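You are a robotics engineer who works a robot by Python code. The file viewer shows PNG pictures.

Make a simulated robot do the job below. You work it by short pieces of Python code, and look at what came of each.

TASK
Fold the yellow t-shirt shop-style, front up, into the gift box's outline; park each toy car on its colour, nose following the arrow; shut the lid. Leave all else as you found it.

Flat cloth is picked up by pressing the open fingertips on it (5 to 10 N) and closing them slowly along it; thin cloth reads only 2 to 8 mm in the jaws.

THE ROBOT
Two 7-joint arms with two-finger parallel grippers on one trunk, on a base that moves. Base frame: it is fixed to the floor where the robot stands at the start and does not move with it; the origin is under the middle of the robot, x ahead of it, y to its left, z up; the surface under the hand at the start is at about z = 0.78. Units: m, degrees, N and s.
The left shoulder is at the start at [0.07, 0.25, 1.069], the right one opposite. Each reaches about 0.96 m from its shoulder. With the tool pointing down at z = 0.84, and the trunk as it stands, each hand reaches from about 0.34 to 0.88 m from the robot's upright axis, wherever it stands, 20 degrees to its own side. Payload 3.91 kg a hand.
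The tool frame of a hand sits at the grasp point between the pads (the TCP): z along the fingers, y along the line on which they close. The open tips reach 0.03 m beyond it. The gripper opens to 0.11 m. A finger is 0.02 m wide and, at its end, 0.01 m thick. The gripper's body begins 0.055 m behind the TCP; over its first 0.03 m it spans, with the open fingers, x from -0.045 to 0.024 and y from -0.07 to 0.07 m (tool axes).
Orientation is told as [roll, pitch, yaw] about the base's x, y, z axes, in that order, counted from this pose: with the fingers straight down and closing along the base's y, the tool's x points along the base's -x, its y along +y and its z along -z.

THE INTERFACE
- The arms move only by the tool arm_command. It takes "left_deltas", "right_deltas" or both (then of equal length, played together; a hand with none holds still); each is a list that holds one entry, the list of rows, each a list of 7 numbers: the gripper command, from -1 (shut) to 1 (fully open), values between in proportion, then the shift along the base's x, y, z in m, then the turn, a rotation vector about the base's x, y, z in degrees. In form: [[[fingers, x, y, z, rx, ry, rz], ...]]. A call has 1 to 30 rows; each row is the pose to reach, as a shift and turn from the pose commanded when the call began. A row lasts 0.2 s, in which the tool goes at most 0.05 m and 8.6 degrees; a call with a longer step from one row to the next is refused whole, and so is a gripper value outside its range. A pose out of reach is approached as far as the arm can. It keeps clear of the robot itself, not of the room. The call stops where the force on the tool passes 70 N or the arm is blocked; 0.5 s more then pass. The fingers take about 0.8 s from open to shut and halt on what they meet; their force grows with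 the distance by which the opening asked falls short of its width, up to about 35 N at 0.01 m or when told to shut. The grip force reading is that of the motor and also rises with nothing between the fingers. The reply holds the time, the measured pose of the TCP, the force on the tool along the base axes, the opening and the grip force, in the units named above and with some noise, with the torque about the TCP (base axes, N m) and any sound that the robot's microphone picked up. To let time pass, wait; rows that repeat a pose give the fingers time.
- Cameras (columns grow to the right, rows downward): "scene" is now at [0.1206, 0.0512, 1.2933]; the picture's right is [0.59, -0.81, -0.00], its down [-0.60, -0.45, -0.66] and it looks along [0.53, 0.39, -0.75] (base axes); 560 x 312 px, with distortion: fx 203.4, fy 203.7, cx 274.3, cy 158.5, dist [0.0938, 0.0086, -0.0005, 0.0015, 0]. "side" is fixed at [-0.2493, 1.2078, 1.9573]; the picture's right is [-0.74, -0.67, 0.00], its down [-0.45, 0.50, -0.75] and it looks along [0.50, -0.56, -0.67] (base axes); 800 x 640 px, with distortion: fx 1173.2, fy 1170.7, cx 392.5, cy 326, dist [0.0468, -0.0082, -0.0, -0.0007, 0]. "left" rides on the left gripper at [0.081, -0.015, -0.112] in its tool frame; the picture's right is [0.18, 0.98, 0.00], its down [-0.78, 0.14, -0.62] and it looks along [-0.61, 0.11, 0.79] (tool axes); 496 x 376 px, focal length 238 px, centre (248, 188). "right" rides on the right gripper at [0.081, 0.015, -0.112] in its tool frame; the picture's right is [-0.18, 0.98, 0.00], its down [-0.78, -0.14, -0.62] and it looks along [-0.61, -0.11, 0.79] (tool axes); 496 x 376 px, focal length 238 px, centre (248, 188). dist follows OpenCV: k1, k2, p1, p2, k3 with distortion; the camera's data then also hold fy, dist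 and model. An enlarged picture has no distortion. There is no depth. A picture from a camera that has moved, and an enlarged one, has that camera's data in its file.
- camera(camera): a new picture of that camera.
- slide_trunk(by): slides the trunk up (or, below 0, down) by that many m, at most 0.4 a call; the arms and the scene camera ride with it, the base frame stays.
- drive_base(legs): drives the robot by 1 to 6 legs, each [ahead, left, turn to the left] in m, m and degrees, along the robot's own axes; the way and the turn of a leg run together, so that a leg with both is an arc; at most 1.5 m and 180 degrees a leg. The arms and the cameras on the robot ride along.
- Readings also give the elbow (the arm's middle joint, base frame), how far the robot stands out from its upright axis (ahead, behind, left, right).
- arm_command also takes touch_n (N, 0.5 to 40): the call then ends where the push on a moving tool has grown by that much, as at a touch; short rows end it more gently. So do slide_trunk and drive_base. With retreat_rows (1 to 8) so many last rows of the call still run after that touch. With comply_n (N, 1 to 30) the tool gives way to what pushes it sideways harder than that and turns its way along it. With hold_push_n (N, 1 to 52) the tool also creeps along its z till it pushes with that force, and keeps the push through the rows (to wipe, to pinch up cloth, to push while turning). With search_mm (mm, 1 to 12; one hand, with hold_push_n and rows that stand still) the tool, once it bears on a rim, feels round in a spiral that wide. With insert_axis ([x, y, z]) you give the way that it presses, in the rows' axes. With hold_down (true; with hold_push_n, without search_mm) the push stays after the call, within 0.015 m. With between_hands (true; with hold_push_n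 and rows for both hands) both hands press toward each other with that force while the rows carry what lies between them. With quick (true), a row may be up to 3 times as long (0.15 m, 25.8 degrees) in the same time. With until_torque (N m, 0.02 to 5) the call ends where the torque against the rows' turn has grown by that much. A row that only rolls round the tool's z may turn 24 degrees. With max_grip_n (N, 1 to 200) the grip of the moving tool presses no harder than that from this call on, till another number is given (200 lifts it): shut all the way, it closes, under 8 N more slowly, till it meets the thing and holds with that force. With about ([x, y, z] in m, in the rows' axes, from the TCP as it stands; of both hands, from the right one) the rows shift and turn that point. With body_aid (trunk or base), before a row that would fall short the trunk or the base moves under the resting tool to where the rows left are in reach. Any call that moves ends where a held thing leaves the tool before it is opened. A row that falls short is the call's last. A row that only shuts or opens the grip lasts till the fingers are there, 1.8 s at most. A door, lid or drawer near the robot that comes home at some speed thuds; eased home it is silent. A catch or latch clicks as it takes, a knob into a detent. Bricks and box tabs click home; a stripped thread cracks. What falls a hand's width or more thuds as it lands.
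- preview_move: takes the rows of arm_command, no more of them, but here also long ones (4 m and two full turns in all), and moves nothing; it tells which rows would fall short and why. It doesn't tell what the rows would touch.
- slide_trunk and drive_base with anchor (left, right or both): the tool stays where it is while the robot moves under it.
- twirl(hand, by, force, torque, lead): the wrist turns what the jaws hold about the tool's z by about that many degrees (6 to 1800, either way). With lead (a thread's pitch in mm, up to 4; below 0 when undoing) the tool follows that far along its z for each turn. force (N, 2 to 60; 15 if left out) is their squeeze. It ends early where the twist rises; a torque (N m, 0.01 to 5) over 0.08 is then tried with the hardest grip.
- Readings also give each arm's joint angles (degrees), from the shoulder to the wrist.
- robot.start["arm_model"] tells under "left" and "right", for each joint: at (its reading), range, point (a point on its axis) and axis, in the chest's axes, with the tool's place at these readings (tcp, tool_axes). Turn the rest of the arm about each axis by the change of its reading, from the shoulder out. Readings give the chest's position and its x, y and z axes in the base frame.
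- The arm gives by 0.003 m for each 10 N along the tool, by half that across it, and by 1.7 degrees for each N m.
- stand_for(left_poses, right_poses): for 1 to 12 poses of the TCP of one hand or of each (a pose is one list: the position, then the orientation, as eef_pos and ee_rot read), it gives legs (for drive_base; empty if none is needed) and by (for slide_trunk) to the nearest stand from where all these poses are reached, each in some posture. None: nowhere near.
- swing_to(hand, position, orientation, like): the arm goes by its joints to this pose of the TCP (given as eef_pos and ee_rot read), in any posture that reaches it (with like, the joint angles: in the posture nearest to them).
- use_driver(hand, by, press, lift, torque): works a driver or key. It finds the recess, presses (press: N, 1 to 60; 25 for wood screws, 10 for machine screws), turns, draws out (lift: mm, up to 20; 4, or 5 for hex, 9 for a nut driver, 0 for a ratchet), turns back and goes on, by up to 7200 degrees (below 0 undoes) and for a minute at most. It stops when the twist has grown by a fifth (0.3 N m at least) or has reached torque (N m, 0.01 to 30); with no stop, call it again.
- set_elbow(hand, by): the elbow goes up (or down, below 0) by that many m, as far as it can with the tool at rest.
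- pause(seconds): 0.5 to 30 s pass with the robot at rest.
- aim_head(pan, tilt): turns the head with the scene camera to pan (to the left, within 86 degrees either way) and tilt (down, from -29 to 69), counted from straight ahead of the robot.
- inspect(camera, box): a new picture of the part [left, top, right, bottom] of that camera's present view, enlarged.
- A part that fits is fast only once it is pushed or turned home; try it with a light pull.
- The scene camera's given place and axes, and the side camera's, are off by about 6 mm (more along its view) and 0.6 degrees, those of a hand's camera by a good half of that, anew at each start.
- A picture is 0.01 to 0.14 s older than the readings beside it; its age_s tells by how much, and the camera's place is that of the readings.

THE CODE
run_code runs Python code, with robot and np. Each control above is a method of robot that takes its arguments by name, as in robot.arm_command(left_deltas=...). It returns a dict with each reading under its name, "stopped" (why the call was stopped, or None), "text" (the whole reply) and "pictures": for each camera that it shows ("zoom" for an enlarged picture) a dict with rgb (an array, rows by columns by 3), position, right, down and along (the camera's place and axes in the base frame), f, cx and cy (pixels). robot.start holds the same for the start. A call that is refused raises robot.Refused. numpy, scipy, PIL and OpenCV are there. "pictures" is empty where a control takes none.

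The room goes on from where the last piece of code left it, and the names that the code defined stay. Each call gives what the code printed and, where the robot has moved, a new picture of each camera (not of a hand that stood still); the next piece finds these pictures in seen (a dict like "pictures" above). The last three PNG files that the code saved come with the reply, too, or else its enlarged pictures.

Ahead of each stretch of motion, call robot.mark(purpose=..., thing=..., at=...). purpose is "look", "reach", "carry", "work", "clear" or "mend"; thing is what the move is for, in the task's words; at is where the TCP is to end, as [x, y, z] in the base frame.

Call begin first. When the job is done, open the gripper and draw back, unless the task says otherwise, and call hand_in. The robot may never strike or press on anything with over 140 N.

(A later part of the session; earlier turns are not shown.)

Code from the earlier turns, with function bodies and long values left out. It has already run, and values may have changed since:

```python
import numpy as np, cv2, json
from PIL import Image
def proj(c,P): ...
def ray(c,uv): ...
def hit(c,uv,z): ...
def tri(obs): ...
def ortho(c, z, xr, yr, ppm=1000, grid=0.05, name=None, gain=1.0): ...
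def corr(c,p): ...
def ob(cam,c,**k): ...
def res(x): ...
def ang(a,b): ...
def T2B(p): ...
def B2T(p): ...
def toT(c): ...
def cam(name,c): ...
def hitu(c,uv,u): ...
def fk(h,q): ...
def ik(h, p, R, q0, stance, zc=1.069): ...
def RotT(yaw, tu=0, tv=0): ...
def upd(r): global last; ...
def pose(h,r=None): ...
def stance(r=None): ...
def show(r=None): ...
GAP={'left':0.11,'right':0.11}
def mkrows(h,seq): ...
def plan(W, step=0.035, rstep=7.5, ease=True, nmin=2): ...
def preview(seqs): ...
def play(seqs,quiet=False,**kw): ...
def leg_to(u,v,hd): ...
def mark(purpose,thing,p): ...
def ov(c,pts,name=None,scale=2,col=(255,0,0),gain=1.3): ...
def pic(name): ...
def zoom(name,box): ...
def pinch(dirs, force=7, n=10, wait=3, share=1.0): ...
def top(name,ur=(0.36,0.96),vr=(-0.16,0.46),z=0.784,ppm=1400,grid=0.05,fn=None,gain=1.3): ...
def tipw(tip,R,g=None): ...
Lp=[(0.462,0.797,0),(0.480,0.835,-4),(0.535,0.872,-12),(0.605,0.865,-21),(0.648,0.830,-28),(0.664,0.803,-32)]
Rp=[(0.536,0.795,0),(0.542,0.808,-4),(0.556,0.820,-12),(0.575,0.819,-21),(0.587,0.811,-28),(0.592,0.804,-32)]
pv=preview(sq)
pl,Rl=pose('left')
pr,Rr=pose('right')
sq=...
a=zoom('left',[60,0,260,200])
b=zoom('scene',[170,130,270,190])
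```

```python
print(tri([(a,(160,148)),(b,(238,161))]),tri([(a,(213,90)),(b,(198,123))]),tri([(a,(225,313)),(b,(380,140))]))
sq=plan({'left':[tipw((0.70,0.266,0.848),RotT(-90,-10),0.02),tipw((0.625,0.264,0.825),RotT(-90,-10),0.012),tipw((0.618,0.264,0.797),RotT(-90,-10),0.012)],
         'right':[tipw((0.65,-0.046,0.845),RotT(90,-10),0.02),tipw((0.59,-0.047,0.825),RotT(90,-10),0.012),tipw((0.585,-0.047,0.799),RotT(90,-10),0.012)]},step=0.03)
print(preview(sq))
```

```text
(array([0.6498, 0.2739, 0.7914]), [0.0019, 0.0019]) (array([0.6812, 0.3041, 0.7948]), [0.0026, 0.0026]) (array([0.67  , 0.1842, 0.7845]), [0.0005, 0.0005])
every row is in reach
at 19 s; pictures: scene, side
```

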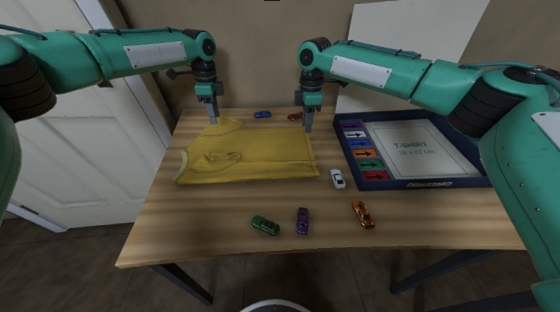

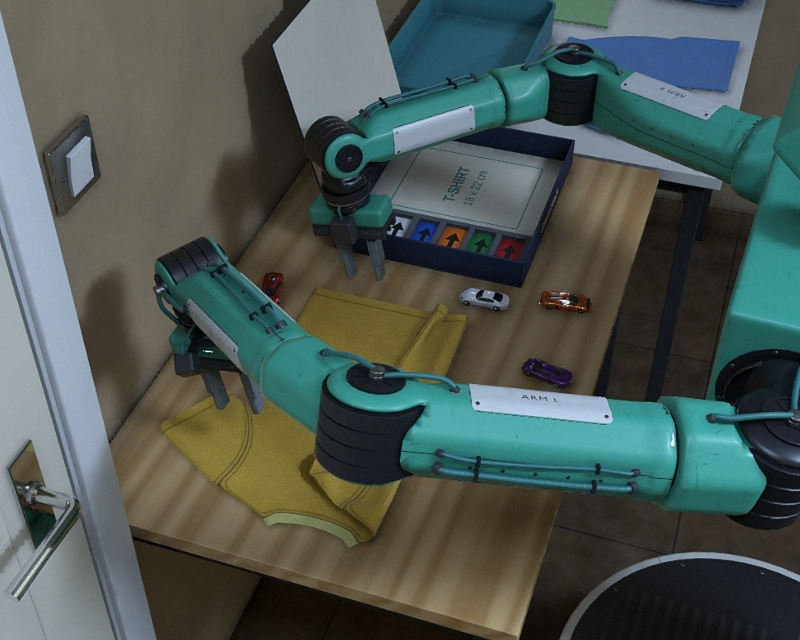

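```python
A=RotT(-90,-10);B=RotT(90,-10)
sq=plan({'left':[tipw((0.68,0.266,0.845),A,0.04),tipw((0.612,0.266,0.822),A),tipw((0.603,0.266,0.800),A),tipw((0.612,0.266,0.7935),A)],
         'right':[tipw((0.63,-0.046,0.843),B,0.035),tipw((0.575,-0.047,0.822),B),tipw((0.567,-0.047,0.803),B),tipw((0.574,-0.047,0.7965),B)]},step=0.03)
mark('mend','yellow t-shirt',sq['left'][-1][0])
play(sq,quiet=True)
sq=plan({'left':[tipw((0.67,0.264,0.793),A),tipw((0.725,0.258,0.793),A),tipw((0.775,0.262,0.812),RotT(-90,-6)),((0.84,0.268,0.848),RotT(-90,0),0.035)],
         'right':[tipw((0.605,-0.047,0.796),B),tipw((0.645,-0.047,0.796),B),tipw((0.70,-0.047,0.812),RotT(90,-6)),((0.78,-0.047,0.848),RotT(90,0),0.035)]},step=0.018)
mark('mend','yellow t-shirt',sq['left'][-1][0])
play(sq)
top('side');top('scene')
```

```text
t 25.4 stopped: None stance [ 0.06   0.103 -3.1  ] chest z 1.0689
  left tcp [0.8404 0.2679 0.8482] z [-0. -0. -1.] y [ 1. -0. -0.] F [0.  0.1 0.1] gap 0.0358 grip 0.0 q [97.3, 22.2, -111.0, 56.9, 105.8, -78.4, -55.3]
  right tcp [ 0.7802 -0.0467  0.8477] z [ 0.  0. -1.] y [-1. -0. -0.] F [ 0.  -0.2  0.1] gap 0.0342 grip 0.2 q [88.9, 19.7, -92.4, 66.8, 89.8, -86.7, -45.8]
  | left joints allow a turn about the tool's z of: [110.0, -230.0]
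  | right joints allow a turn about the tool's z of: [220.0, -120.0]
at 25 s; pictures: scene, right, left, side, t_side.png, t_scene.png
```

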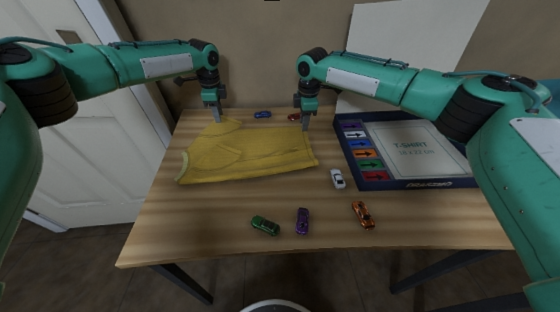

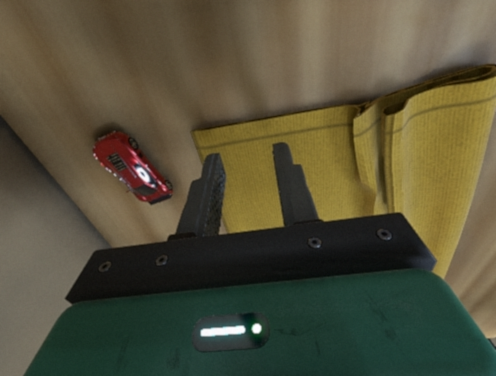

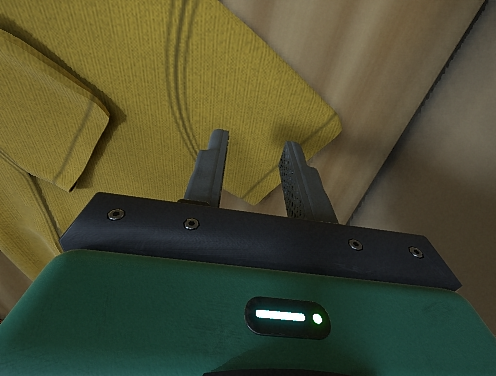

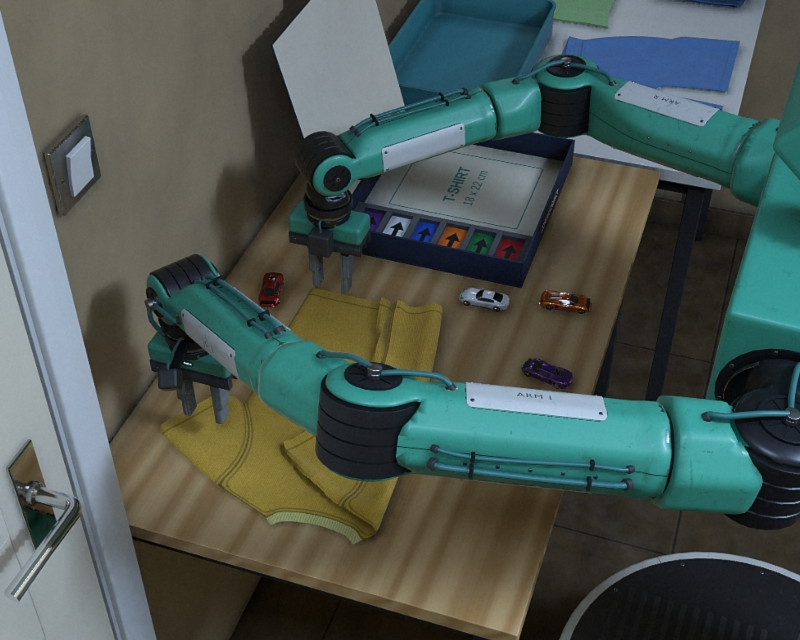

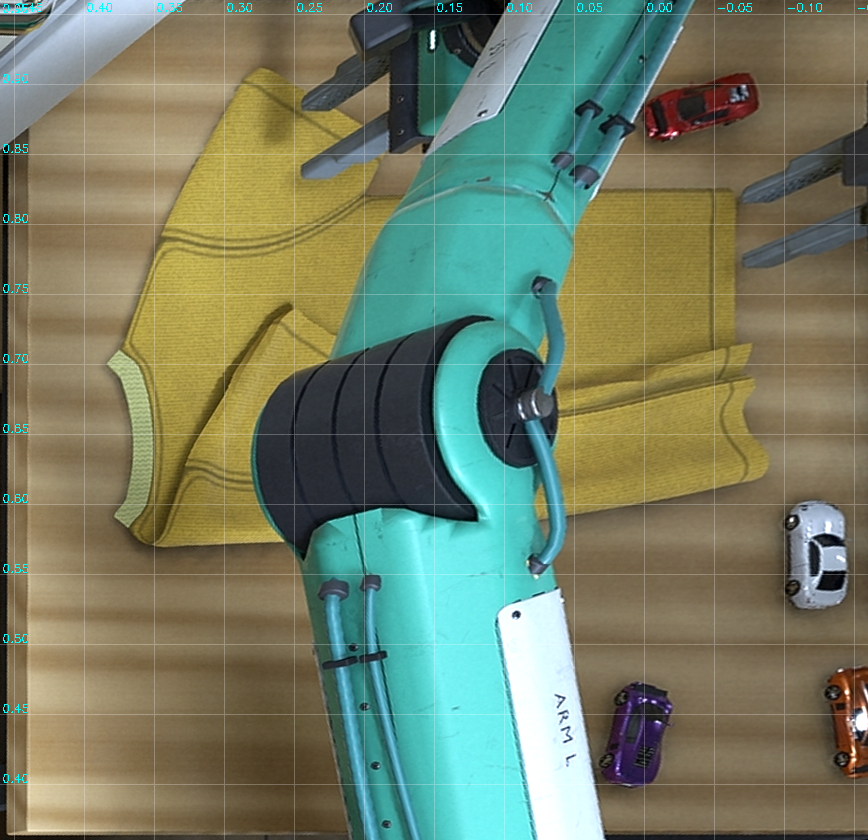

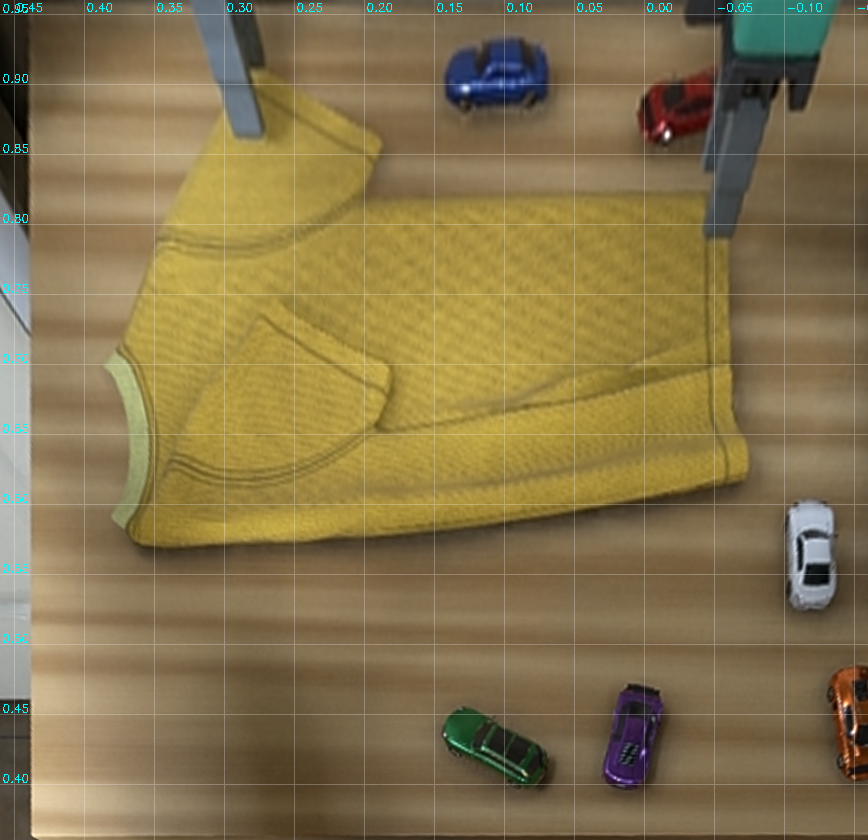

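```python
c=zoom('right',[320,40,496,200]); b=zoom('scene',[240,120,335,185]); d=zoom('side',[340,275,460,375])
```

```text
at 25 s; pictures: 062_zoom.png, 063_zoom.png, 064_zoom.png
```

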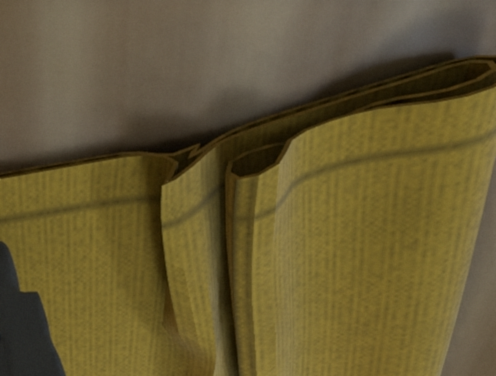

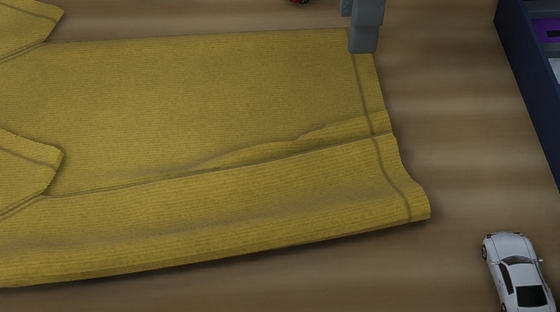

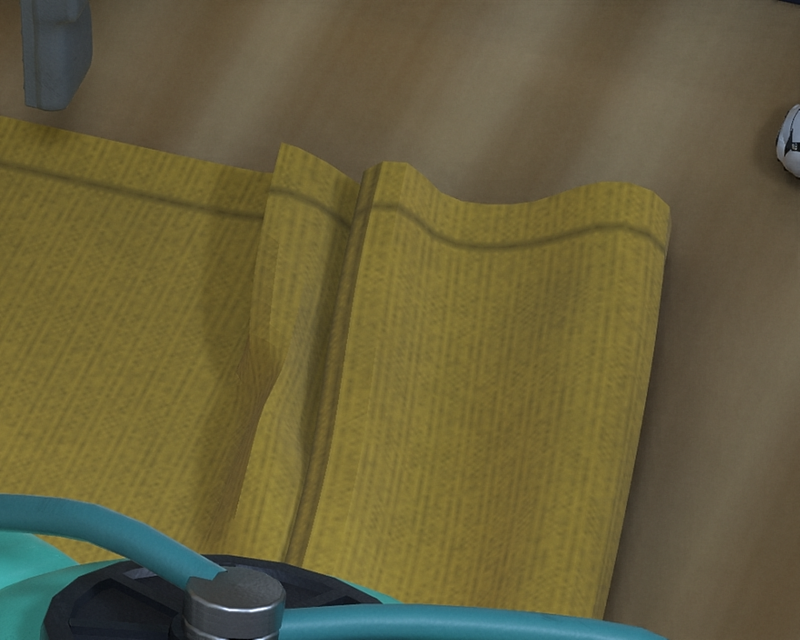

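```python
B=RotT(90,0)
mark('mend','yellow t-shirt',(0.648,-0.042,0.82))
play(plan({'right':[((0.70,-0.044,0.856),B,0.025),((0.652,-0.042,0.845),B,0.02),((0.648,-0.042,0.828),B,0.02)]},step=0.03),quiet=True)
play({'right':[((0.648,-0.042,z),B,0.02) for z in(0.824,0.820,0.816,0.812)]},touch_n=2)
p,_=pose('right')
mark('mend','yellow t-shirt',p+(-0.046,0,0))
play({'right':[(p,B,0.02)]*2+[(p+(-0.046*s,-0.002*s,0),B,0.02) for s in np.linspace(0,1,8)[1:]]},hold_push_n=3)
top('side',ur=(0.5,0.9),vr=(-0.14,0.2),ppm=2000,grid=0.02);top('scene')
```

```text
t 28.7 stopped: stopped in row 4 (right hand): the force on the tool changed by as much as was asked; the commanded pose now lies on the row's line, as far along as the tool got stance [ 0.06   0.103 -3.1  ] chest z 1.0703
  left tcp [0.8403 0.2679 0.8482] z [-0.  0. -1.] y [ 1. -0. -0.] F [-0.  -0.3  0.2] gap 0.0358 grip 0.1 q [97.1, 22.1, -111.1, 56.6, 105.8, -78.4, -55.5]
  right tcp [ 0.648  -0.0426  0.8194] z [ 0. -0. -1.] y [-1. -0. -0.] F [ 0.2 -0.2  2. ] gap 0.0202 grip 0.0 q [87.1, 31.2, -94.7, 97.2, 86.4, -84.2, -26.6]
  | right joints allow a turn about the tool's z of: [200.0, -140.0]
  | stopped in row 4 (right hand): the force on the tool changed by as much as was asked; the commanded pose now lies on the row's line, as far along as the tool got
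t 30.9 stopped: None stance [ 0.06   0.103 -3.1  ] chest z 1.0703
  left tcp [0.8403 0.2681 0.8482] z [-0.  0. -1.] y [ 1. -0. -0.] F [-0.1 -0.3  0. ] gap 0.0358 grip 0.1 q [97.1, 22.1, -111.1, 56.6, 105.8, -78.4, -55.5]
  right tcp [ 0.6014 -0.0442  0.8186] z [ 0. -0. -1.] y [-1.    0.01 -0.  ] F [1.4 0.6 2.8] gap 0.0202 grip 0.8 q [86.5, 34.5, -94.6, 106.4, 85.0, -84.5, -20.2]
  | right joints allow a turn about the tool's z of: [190.0, -150.0]
at 31 s; pictures: scene, right, side, t_side.png, t_scene.png
```

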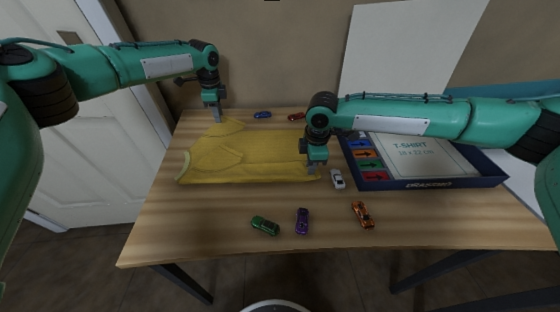

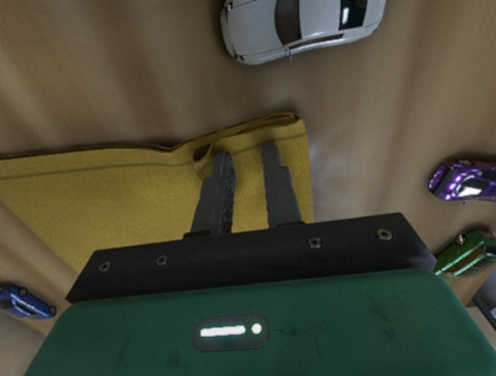

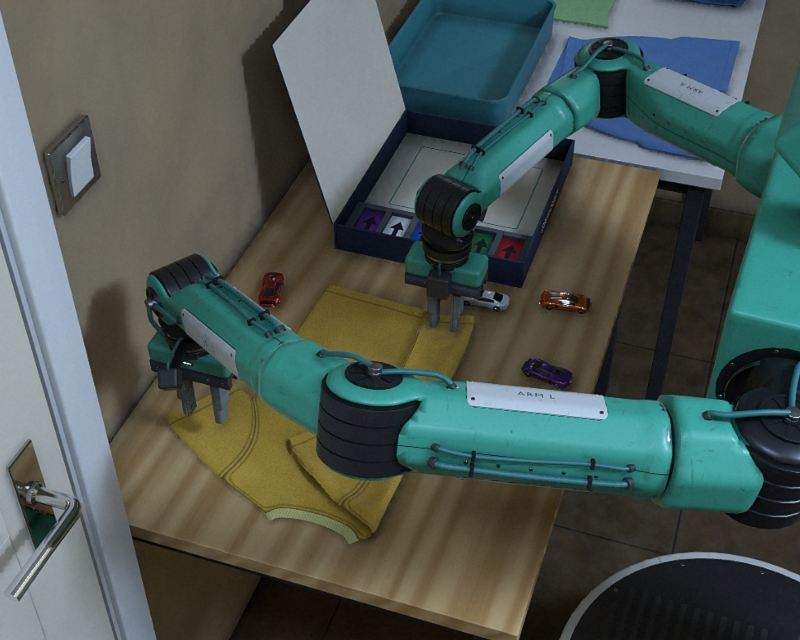

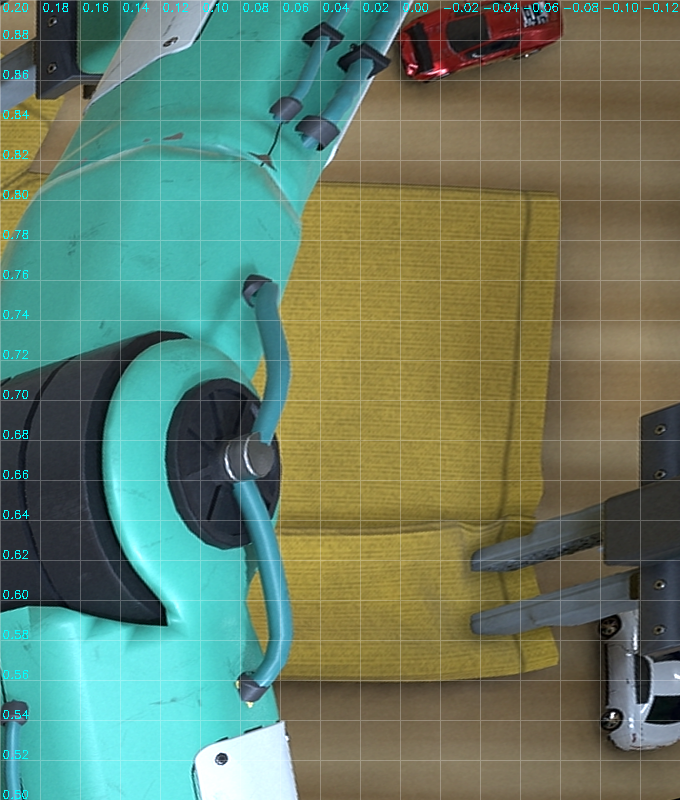

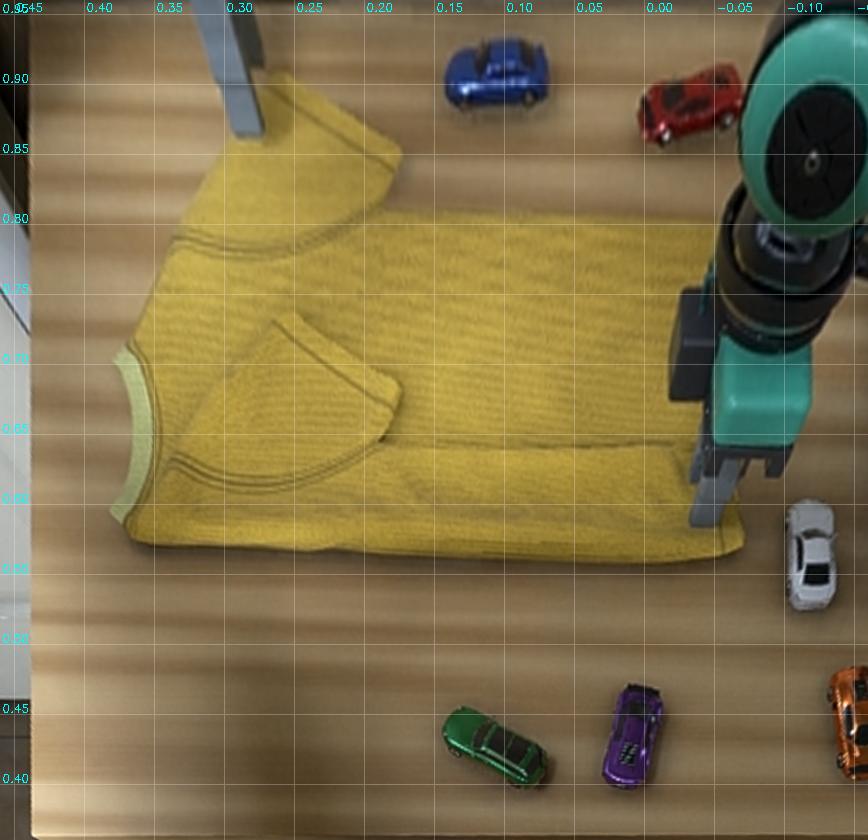

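```python
A=RotT(-92);B=RotT(88)
p,_=pose('right')
sq=plan({'left':[((0.845,0.266,0.848),A,0.032),((0.858,0.262,0.846),A),((0.870,0.258,0.840),A),((0.874,0.256,0.832),A)],
         'right':[(p+(0.002,0,0.018),None,0.02),((0.66,-0.048,0.858),B,0.028),((0.765,-0.056,0.852),B,0.032),((0.781,-0.058,0.834),B)]},step=0.03)
pv=preview(sq);print(pv)
mark('reach','yellow t-shirt',(0.874,0.256,0.832))
play(sq)
a=ortho(pic('left'),0.784,(0.76,0.96),(0.15,0.35),ppm=2500,grid=0.02)
b=ortho(pic('right'),0.786,(0.68,0.88),(-0.16,0.04),ppm=2500,grid=0.02)
Image.fromarray(np.hstack([a,b])).save('h.png')
top('side');top('scene')
```

```text
Traceback (most recent call last):
  File "code22", line 4, in <module>
    sq=plan({'left':[((0.845,0.266,0.848),A,0.032),((0.858,0.262,0.846),A),((0.870,0.258,0.840),A),((0.874,0.256,0.832),A)],
  File "code10", line 29, in plan
    for w in ws: k.append((np.array(w[0],float) if w[0] is not None else k[-1][0], w[1] if w[1] is not None else k[-1][1], w[2] if w[2] is not None else k[-1][2]))
                                                                                                                                   ~^^^
IndexError: tuple index out of range
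at 31 s; pictures: none, as the robot has not moved
```

```python
_plan=plan
def plan(W,**k): return _plan({h:[tuple(w)+(None,)*(3-len(w)) for w in ws] for h,ws in W.items()},**k)
sq=plan({'left':[((0.845,0.266,0.848),A,0.032),((0.858,0.262,0.846),A),((0.870,0.258,0.840),A),((0.874,0.256,0.832),A)],
         'right':[(p+(0.002,0,0.018),None,0.02),((0.66,-0.048,0.858),B,0.028),((0.765,-0.056,0.852),B,0.032),((0.781,-0.058,0.834),B)]},step=0.03)
pv=preview(sq);print(pv)
assert 'every row' in pv
mark('reach','yellow t-shirt',(0.874,0.256,0.832))
play(sq)
a=ortho(pic('left'),0.784,(0.76,0.96),(0.15,0.35),ppm=2500,grid=0.02)
b=ortho(pic('right'),0.786,(0.68,0.88),(-0.16,0.04),ppm=2500,grid=0.02)
Image.fromarray(np.hstack([a,b])).save('h.png')
top('side');top('scene')
```

```text
every row is in reach
t 33.8 stopped: None stance [ 0.06   0.103 -3.1  ] chest z 1.0688
  left tcp [0.874  0.2556 0.8328] z [ 0. -0. -1.] y [ 1.   -0.03  0.  ] F [-0.3 -0.1  0.4] gap 0.0329 grip 0.0 q [93.5, 15.4, -109.4, 43.1, 105.7, -79.5, -63.2]
  right tcp [ 0.7815 -0.0575  0.8327] z [-0.01  0.   -1.  ] y [-1.    0.03  0.01] F [-0.2  0.1  0.5] gap 0.0302 grip 0.1 q [87.8, 20.5, -92.9, 66.3, 89.6, -85.8, -44.9]
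  | left joints allow a turn about the tool's z of: [100.0, -240.0]
  | right joints allow a turn about the tool's z of: [210.0, -120.0]
at 34 s; pictures: scene, right, left, side, h.png, t_side.png, t_scene.png
```

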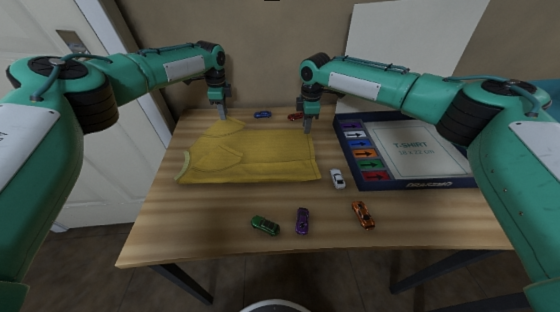

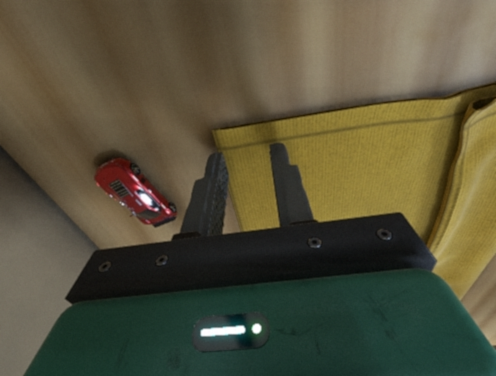

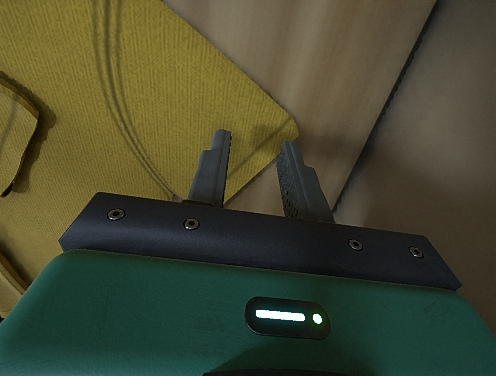

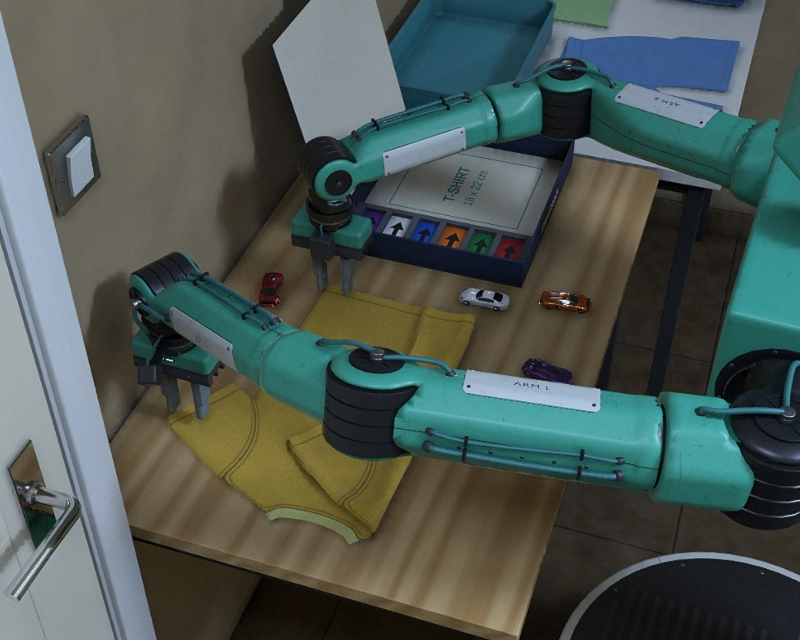

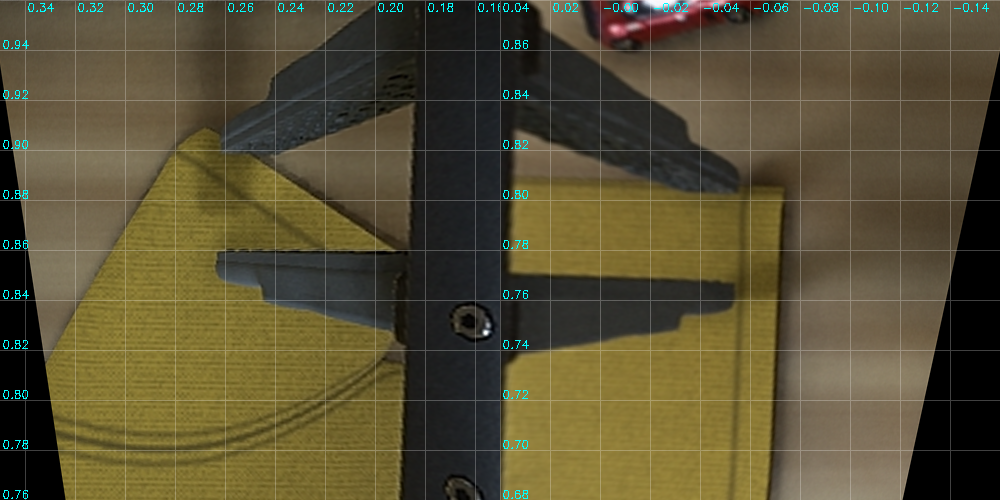

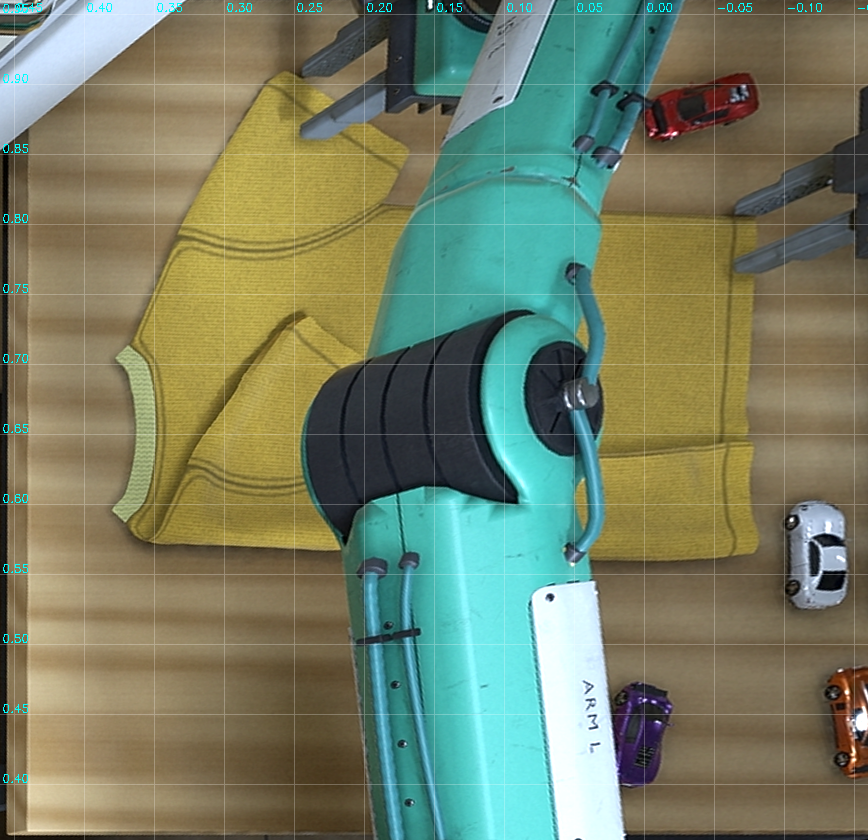

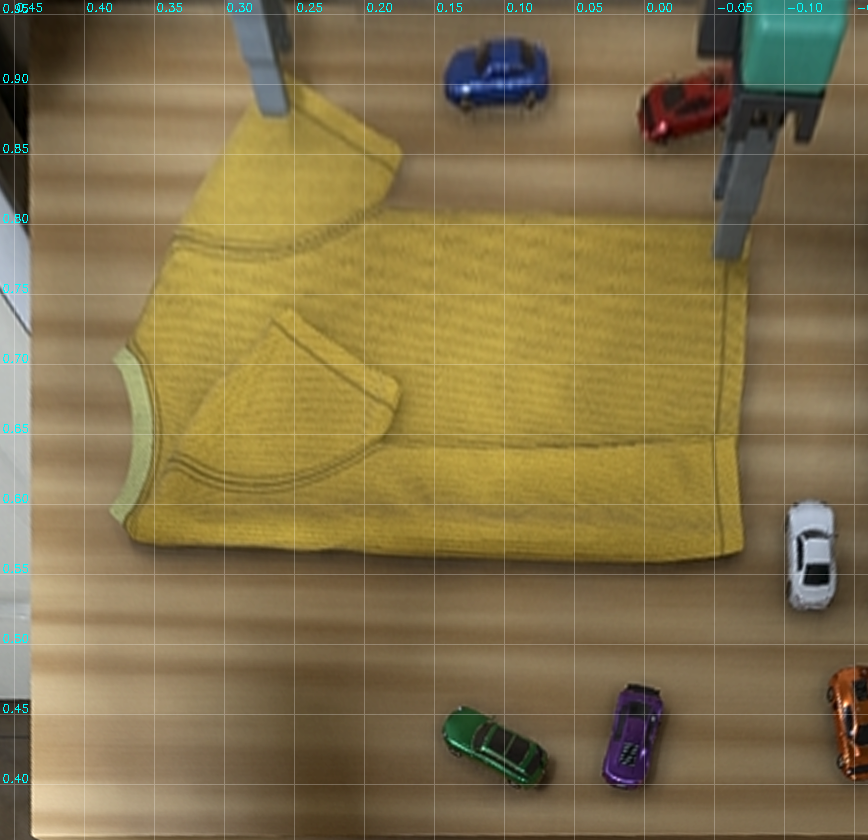

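```python
GAP['right']=0.033
mark('reach','yellow t-shirt',(0.877,0.262,0.813))
play({'left':[((0.877,0.262,z),A,0.032) for z in(0.824,0.818,0.814,0.809)],
      'right':[((0.7825,-0.056,z),B,0.033) for z in(0.826,0.821,0.817,0.812)]},touch_n=3,quiet=True)
mark('work','yellow t-shirt',(0.864,0.262,0.813))
pinch({'left':(-1,0.035,0),'right':(-1,0.035,0)},n=8,share=0.9)
a=zoom('left',[170,60,340,230]); b=zoom('right',[170,90,340,250])
Image.fromarray(np.hstack([a['rgb'],b['rgb']])).save('h.png')
top('side');
```

```text
t 38.2 stopped: None stance [ 0.06   0.103 -3.1  ] chest z 1.0689
  left tcp [0.8659 0.262  0.8123] z [ 0. -0. -1.] y [ 1.   -0.03  0.  ] F [1.7 0.1 6.7] gap 0.0043 grip 8.9 q [91.8, 17.3, -108.5, 45.9, 103.9, -78.0, -62.3]
  right tcp [ 0.7707 -0.056   0.8171] z [ 0.  0. -1.] y [-1.    0.04 -0.  ] F [ 2.3 -0.2  8.2] gap 0.005 grip 5.7 q [86.2, 21.6, -92.7, 69.1, 88.0, -84.5, -43.1]
  | left joints allow a turn about the tool's z of: [110.0, -240.0]
  | right joints allow a turn about the tool's z of: [210.0, -120.0]
at 38 s; pictures: scene, right, left, side, h.png, t_side.png
```

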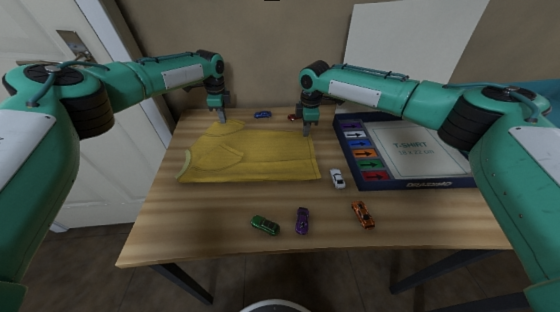

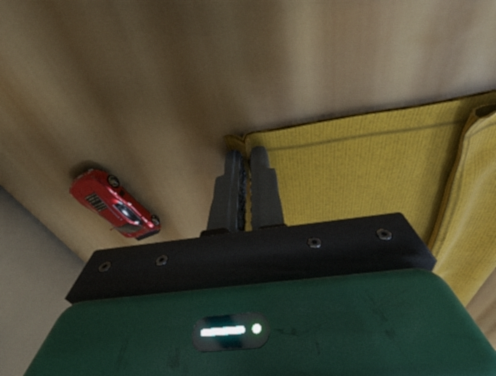

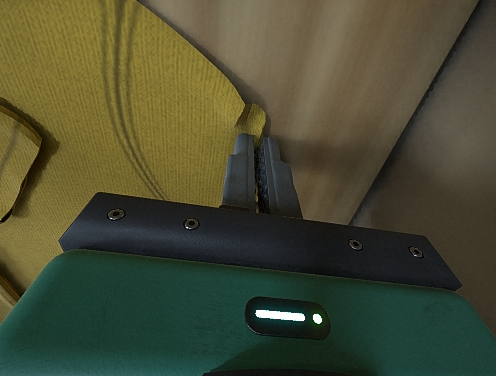

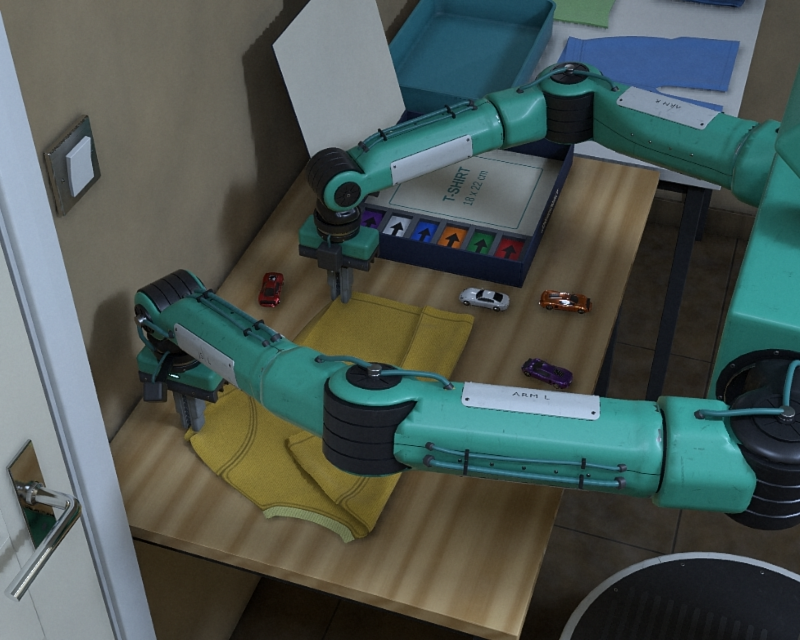

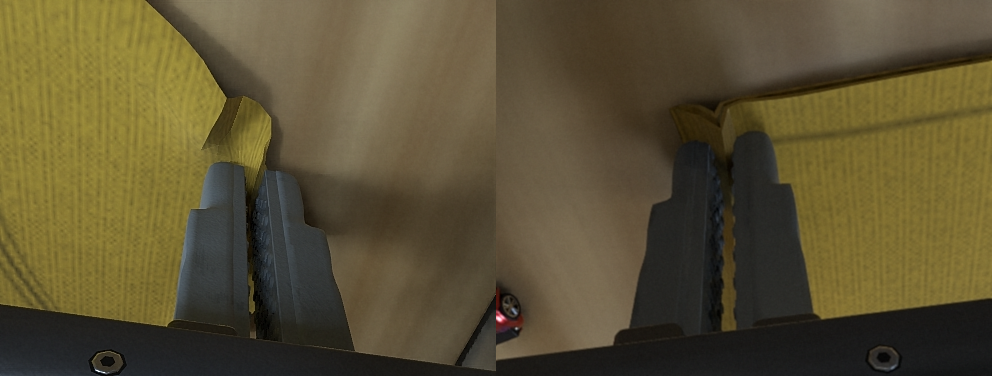

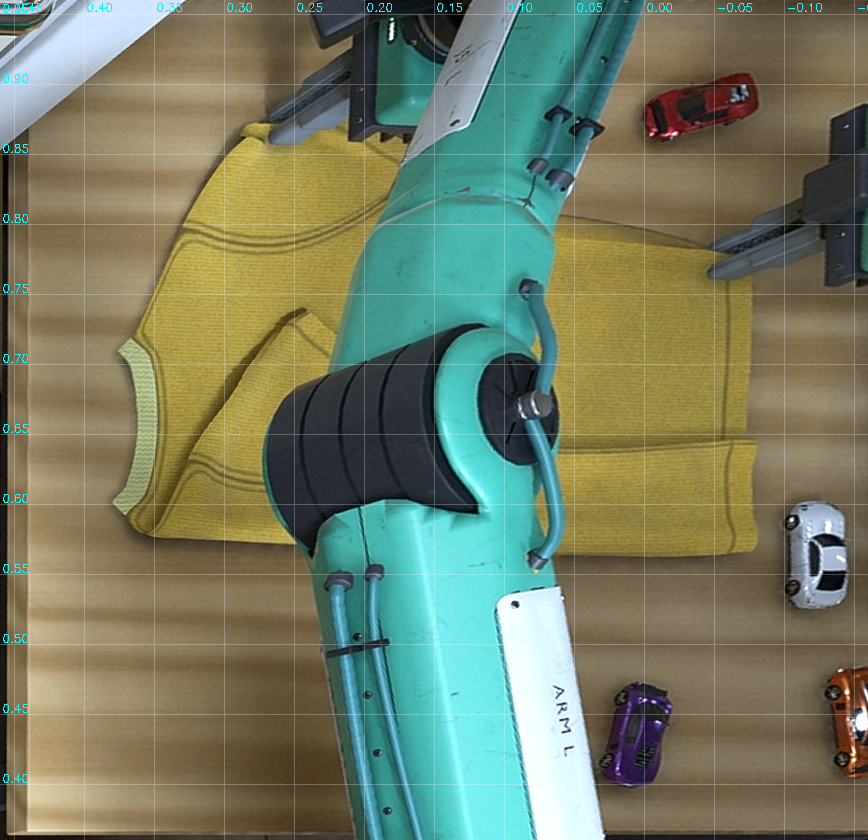

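```python
Lp=[(0.863,0.262,0.797,0),(0.842,0.263,0.845,5),(0.775,0.265,0.890,14),(0.695,0.268,0.880,25),(0.645,0.269,0.838,34),(0.626,0.270,0.809,38)]
Rp=[(0.770,-0.056,0.797,0),(0.762,-0.056,0.812,5),(0.744,-0.055,0.826,14),(0.722,-0.054,0.824,25),(0.707,-0.054,0.814,34),(0.701,-0.054,0.806,38)]
sq=plan({'left':[tipw((u,v,z),RotT(-92,t),0) for u,v,z,t in Lp],'right':[tipw((u,v,z),RotT(88,t),0) for u,v,z,t in Rp]},step=0.021,rstep=5)
pv=preview(sq);print(len(sq['left']),pv)
assert 'every row' in pv
mark('work','yellow t-shirt',sq['left'][-1][0])
play(sq)
top('side');top('scene')
```

```text
19 every row is in reach
t 42.5 stopped: None stance [ 0.06   0.103 -3.1  ] chest z 1.0686
  left tcp [0.6058 0.2708 0.829 ] z [ 0.61  0.   -0.79] y [ 0.79 -0.04  0.61] F [2.5 1.5 0.1] gap 0.0041 grip 7.1 q [102.2, 47.0, -120.2, 130.2, 42.1, -70.4, 7.9]
  right tcp [ 0.6821 -0.0539  0.8256] z [ 0.61 -0.   -0.79] y [-0.79  0.03 -0.61] F [ 1.8 -1.9 -0.4] gap 0.0049 grip 4.2 q [85.9, 37.1, -99.3, 112.2, 43.9, -72.3, -5.4]
  | left joints allow a turn about the tool's z of: [200.0, -260.0]
  | right joints allow a turn about the tool's z of: [250.0, -200.0]
at 43 s; pictures: scene, right, left, side, t_side.png, t_scene.png
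```

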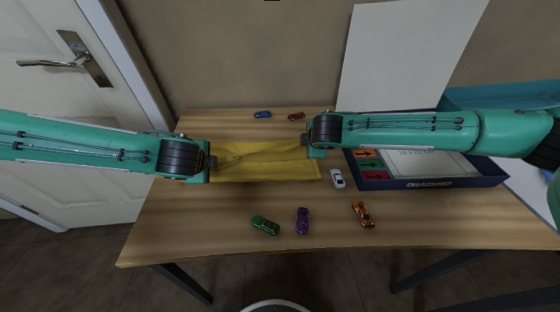

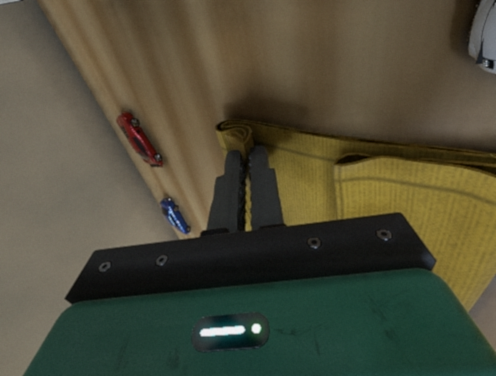

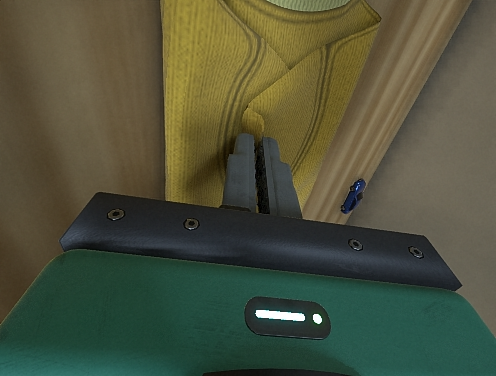

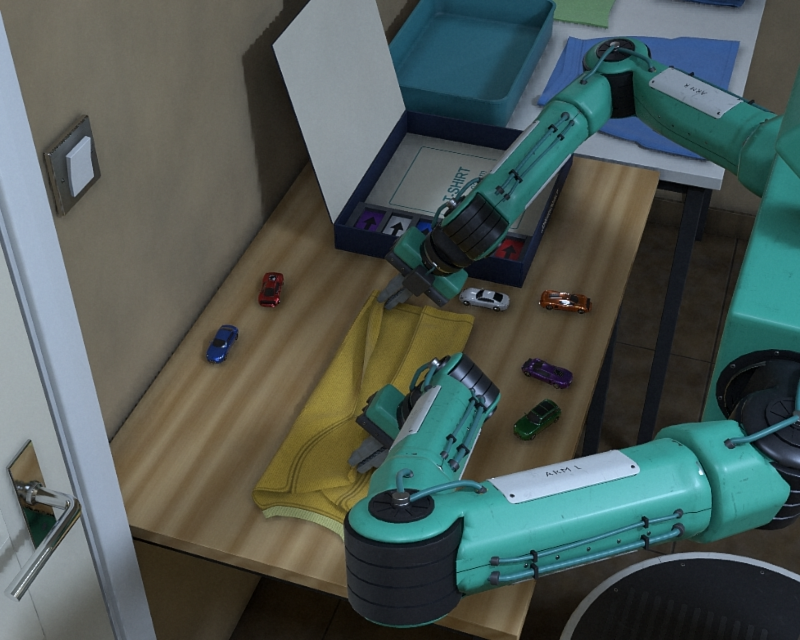

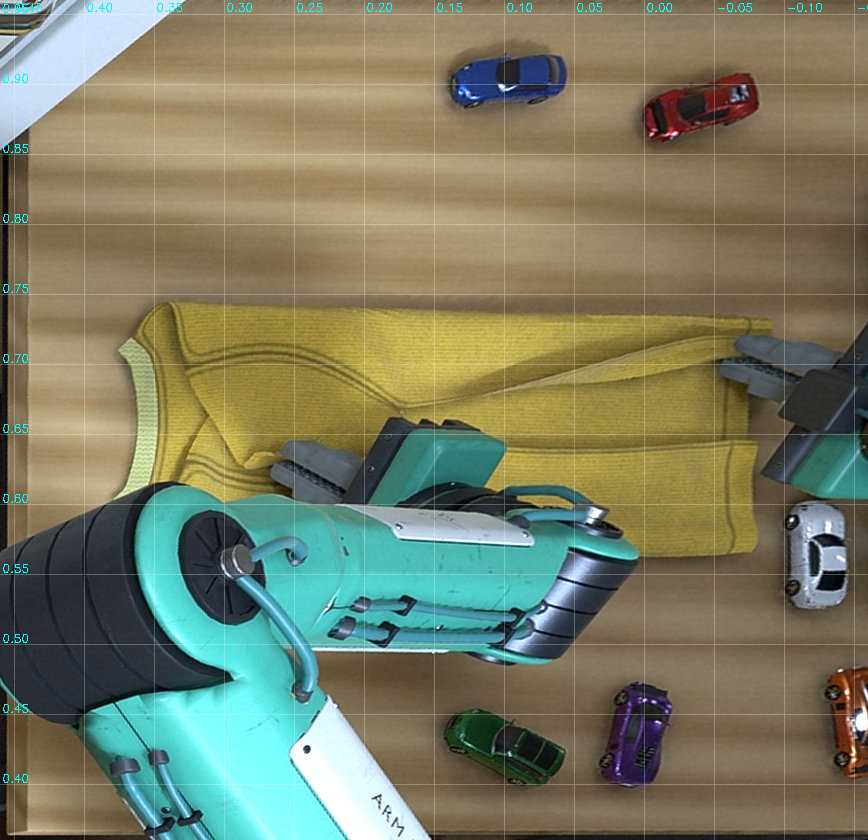

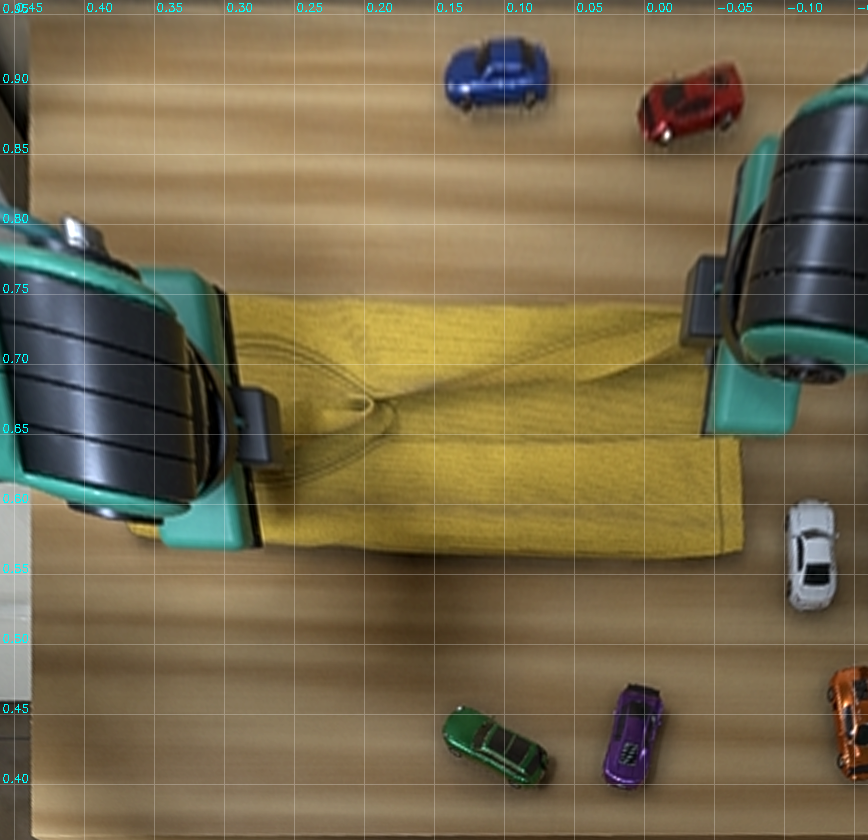

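```python
Lp=[(0.622,0.270,0.812,36,0.025),(0.604,0.269,0.812,22,0.035),(0.568,0.268,0.808,6,0.035),(0.54,0.275,0.835,0,0.035),(0.535,0.29,0.865,0,0.035)]
Rp=[(0.697,-0.054,0.809,36,0.025),(0.680,-0.054,0.810,22,0.035),(0.648,-0.053,0.808,6,0.035),(0.625,-0.053,0.835,0,0.035),(0.62,-0.053,0.865,0,0.035)]
sq=plan({'left':[tipw((u,v,z),RotT(-92,t),g) for u,v,z,t,g in Lp],'right':[tipw((u,v,z),RotT(88,t),g) for u,v,z,t,g in Rp]},step=0.018,rstep=6)
mark('clear','yellow t-shirt',sq['left'][-1][0])
play(sq)
top('side');top('scene')
```

```text
t 46.2 stopped: None stance [ 0.06   0.103 -3.1  ] chest z 1.0686
  left tcp [0.536  0.2896 0.8941] z [-0.  0. -1.] y [ 1.   -0.03 -0.  ] F [-0.4 -0.2  0.3] gap 0.0353 grip 0.0 q [113.4, 50.4, -114.5, 124.9, 98.6, -76.9, -18.8]
  right tcp [ 0.6198 -0.053   0.8942] z [ 0.    0.01 -1.  ] y [-1.    0.03 -0.  ] F [ 0.2 -0.3  0.1] gap 0.0353 grip 0.1 q [92.6, 34.9, -90.7, 103.9, 92.1, -89.9, -21.9]
  | left joints allow a turn about the tool's z of: [150.0, -200.0]
  | right joints allow a turn about the tool's z of: [190.0, -150.0]
at 46 s; pictures: scene, right, left, side, t_side.png, t_scene.png
```

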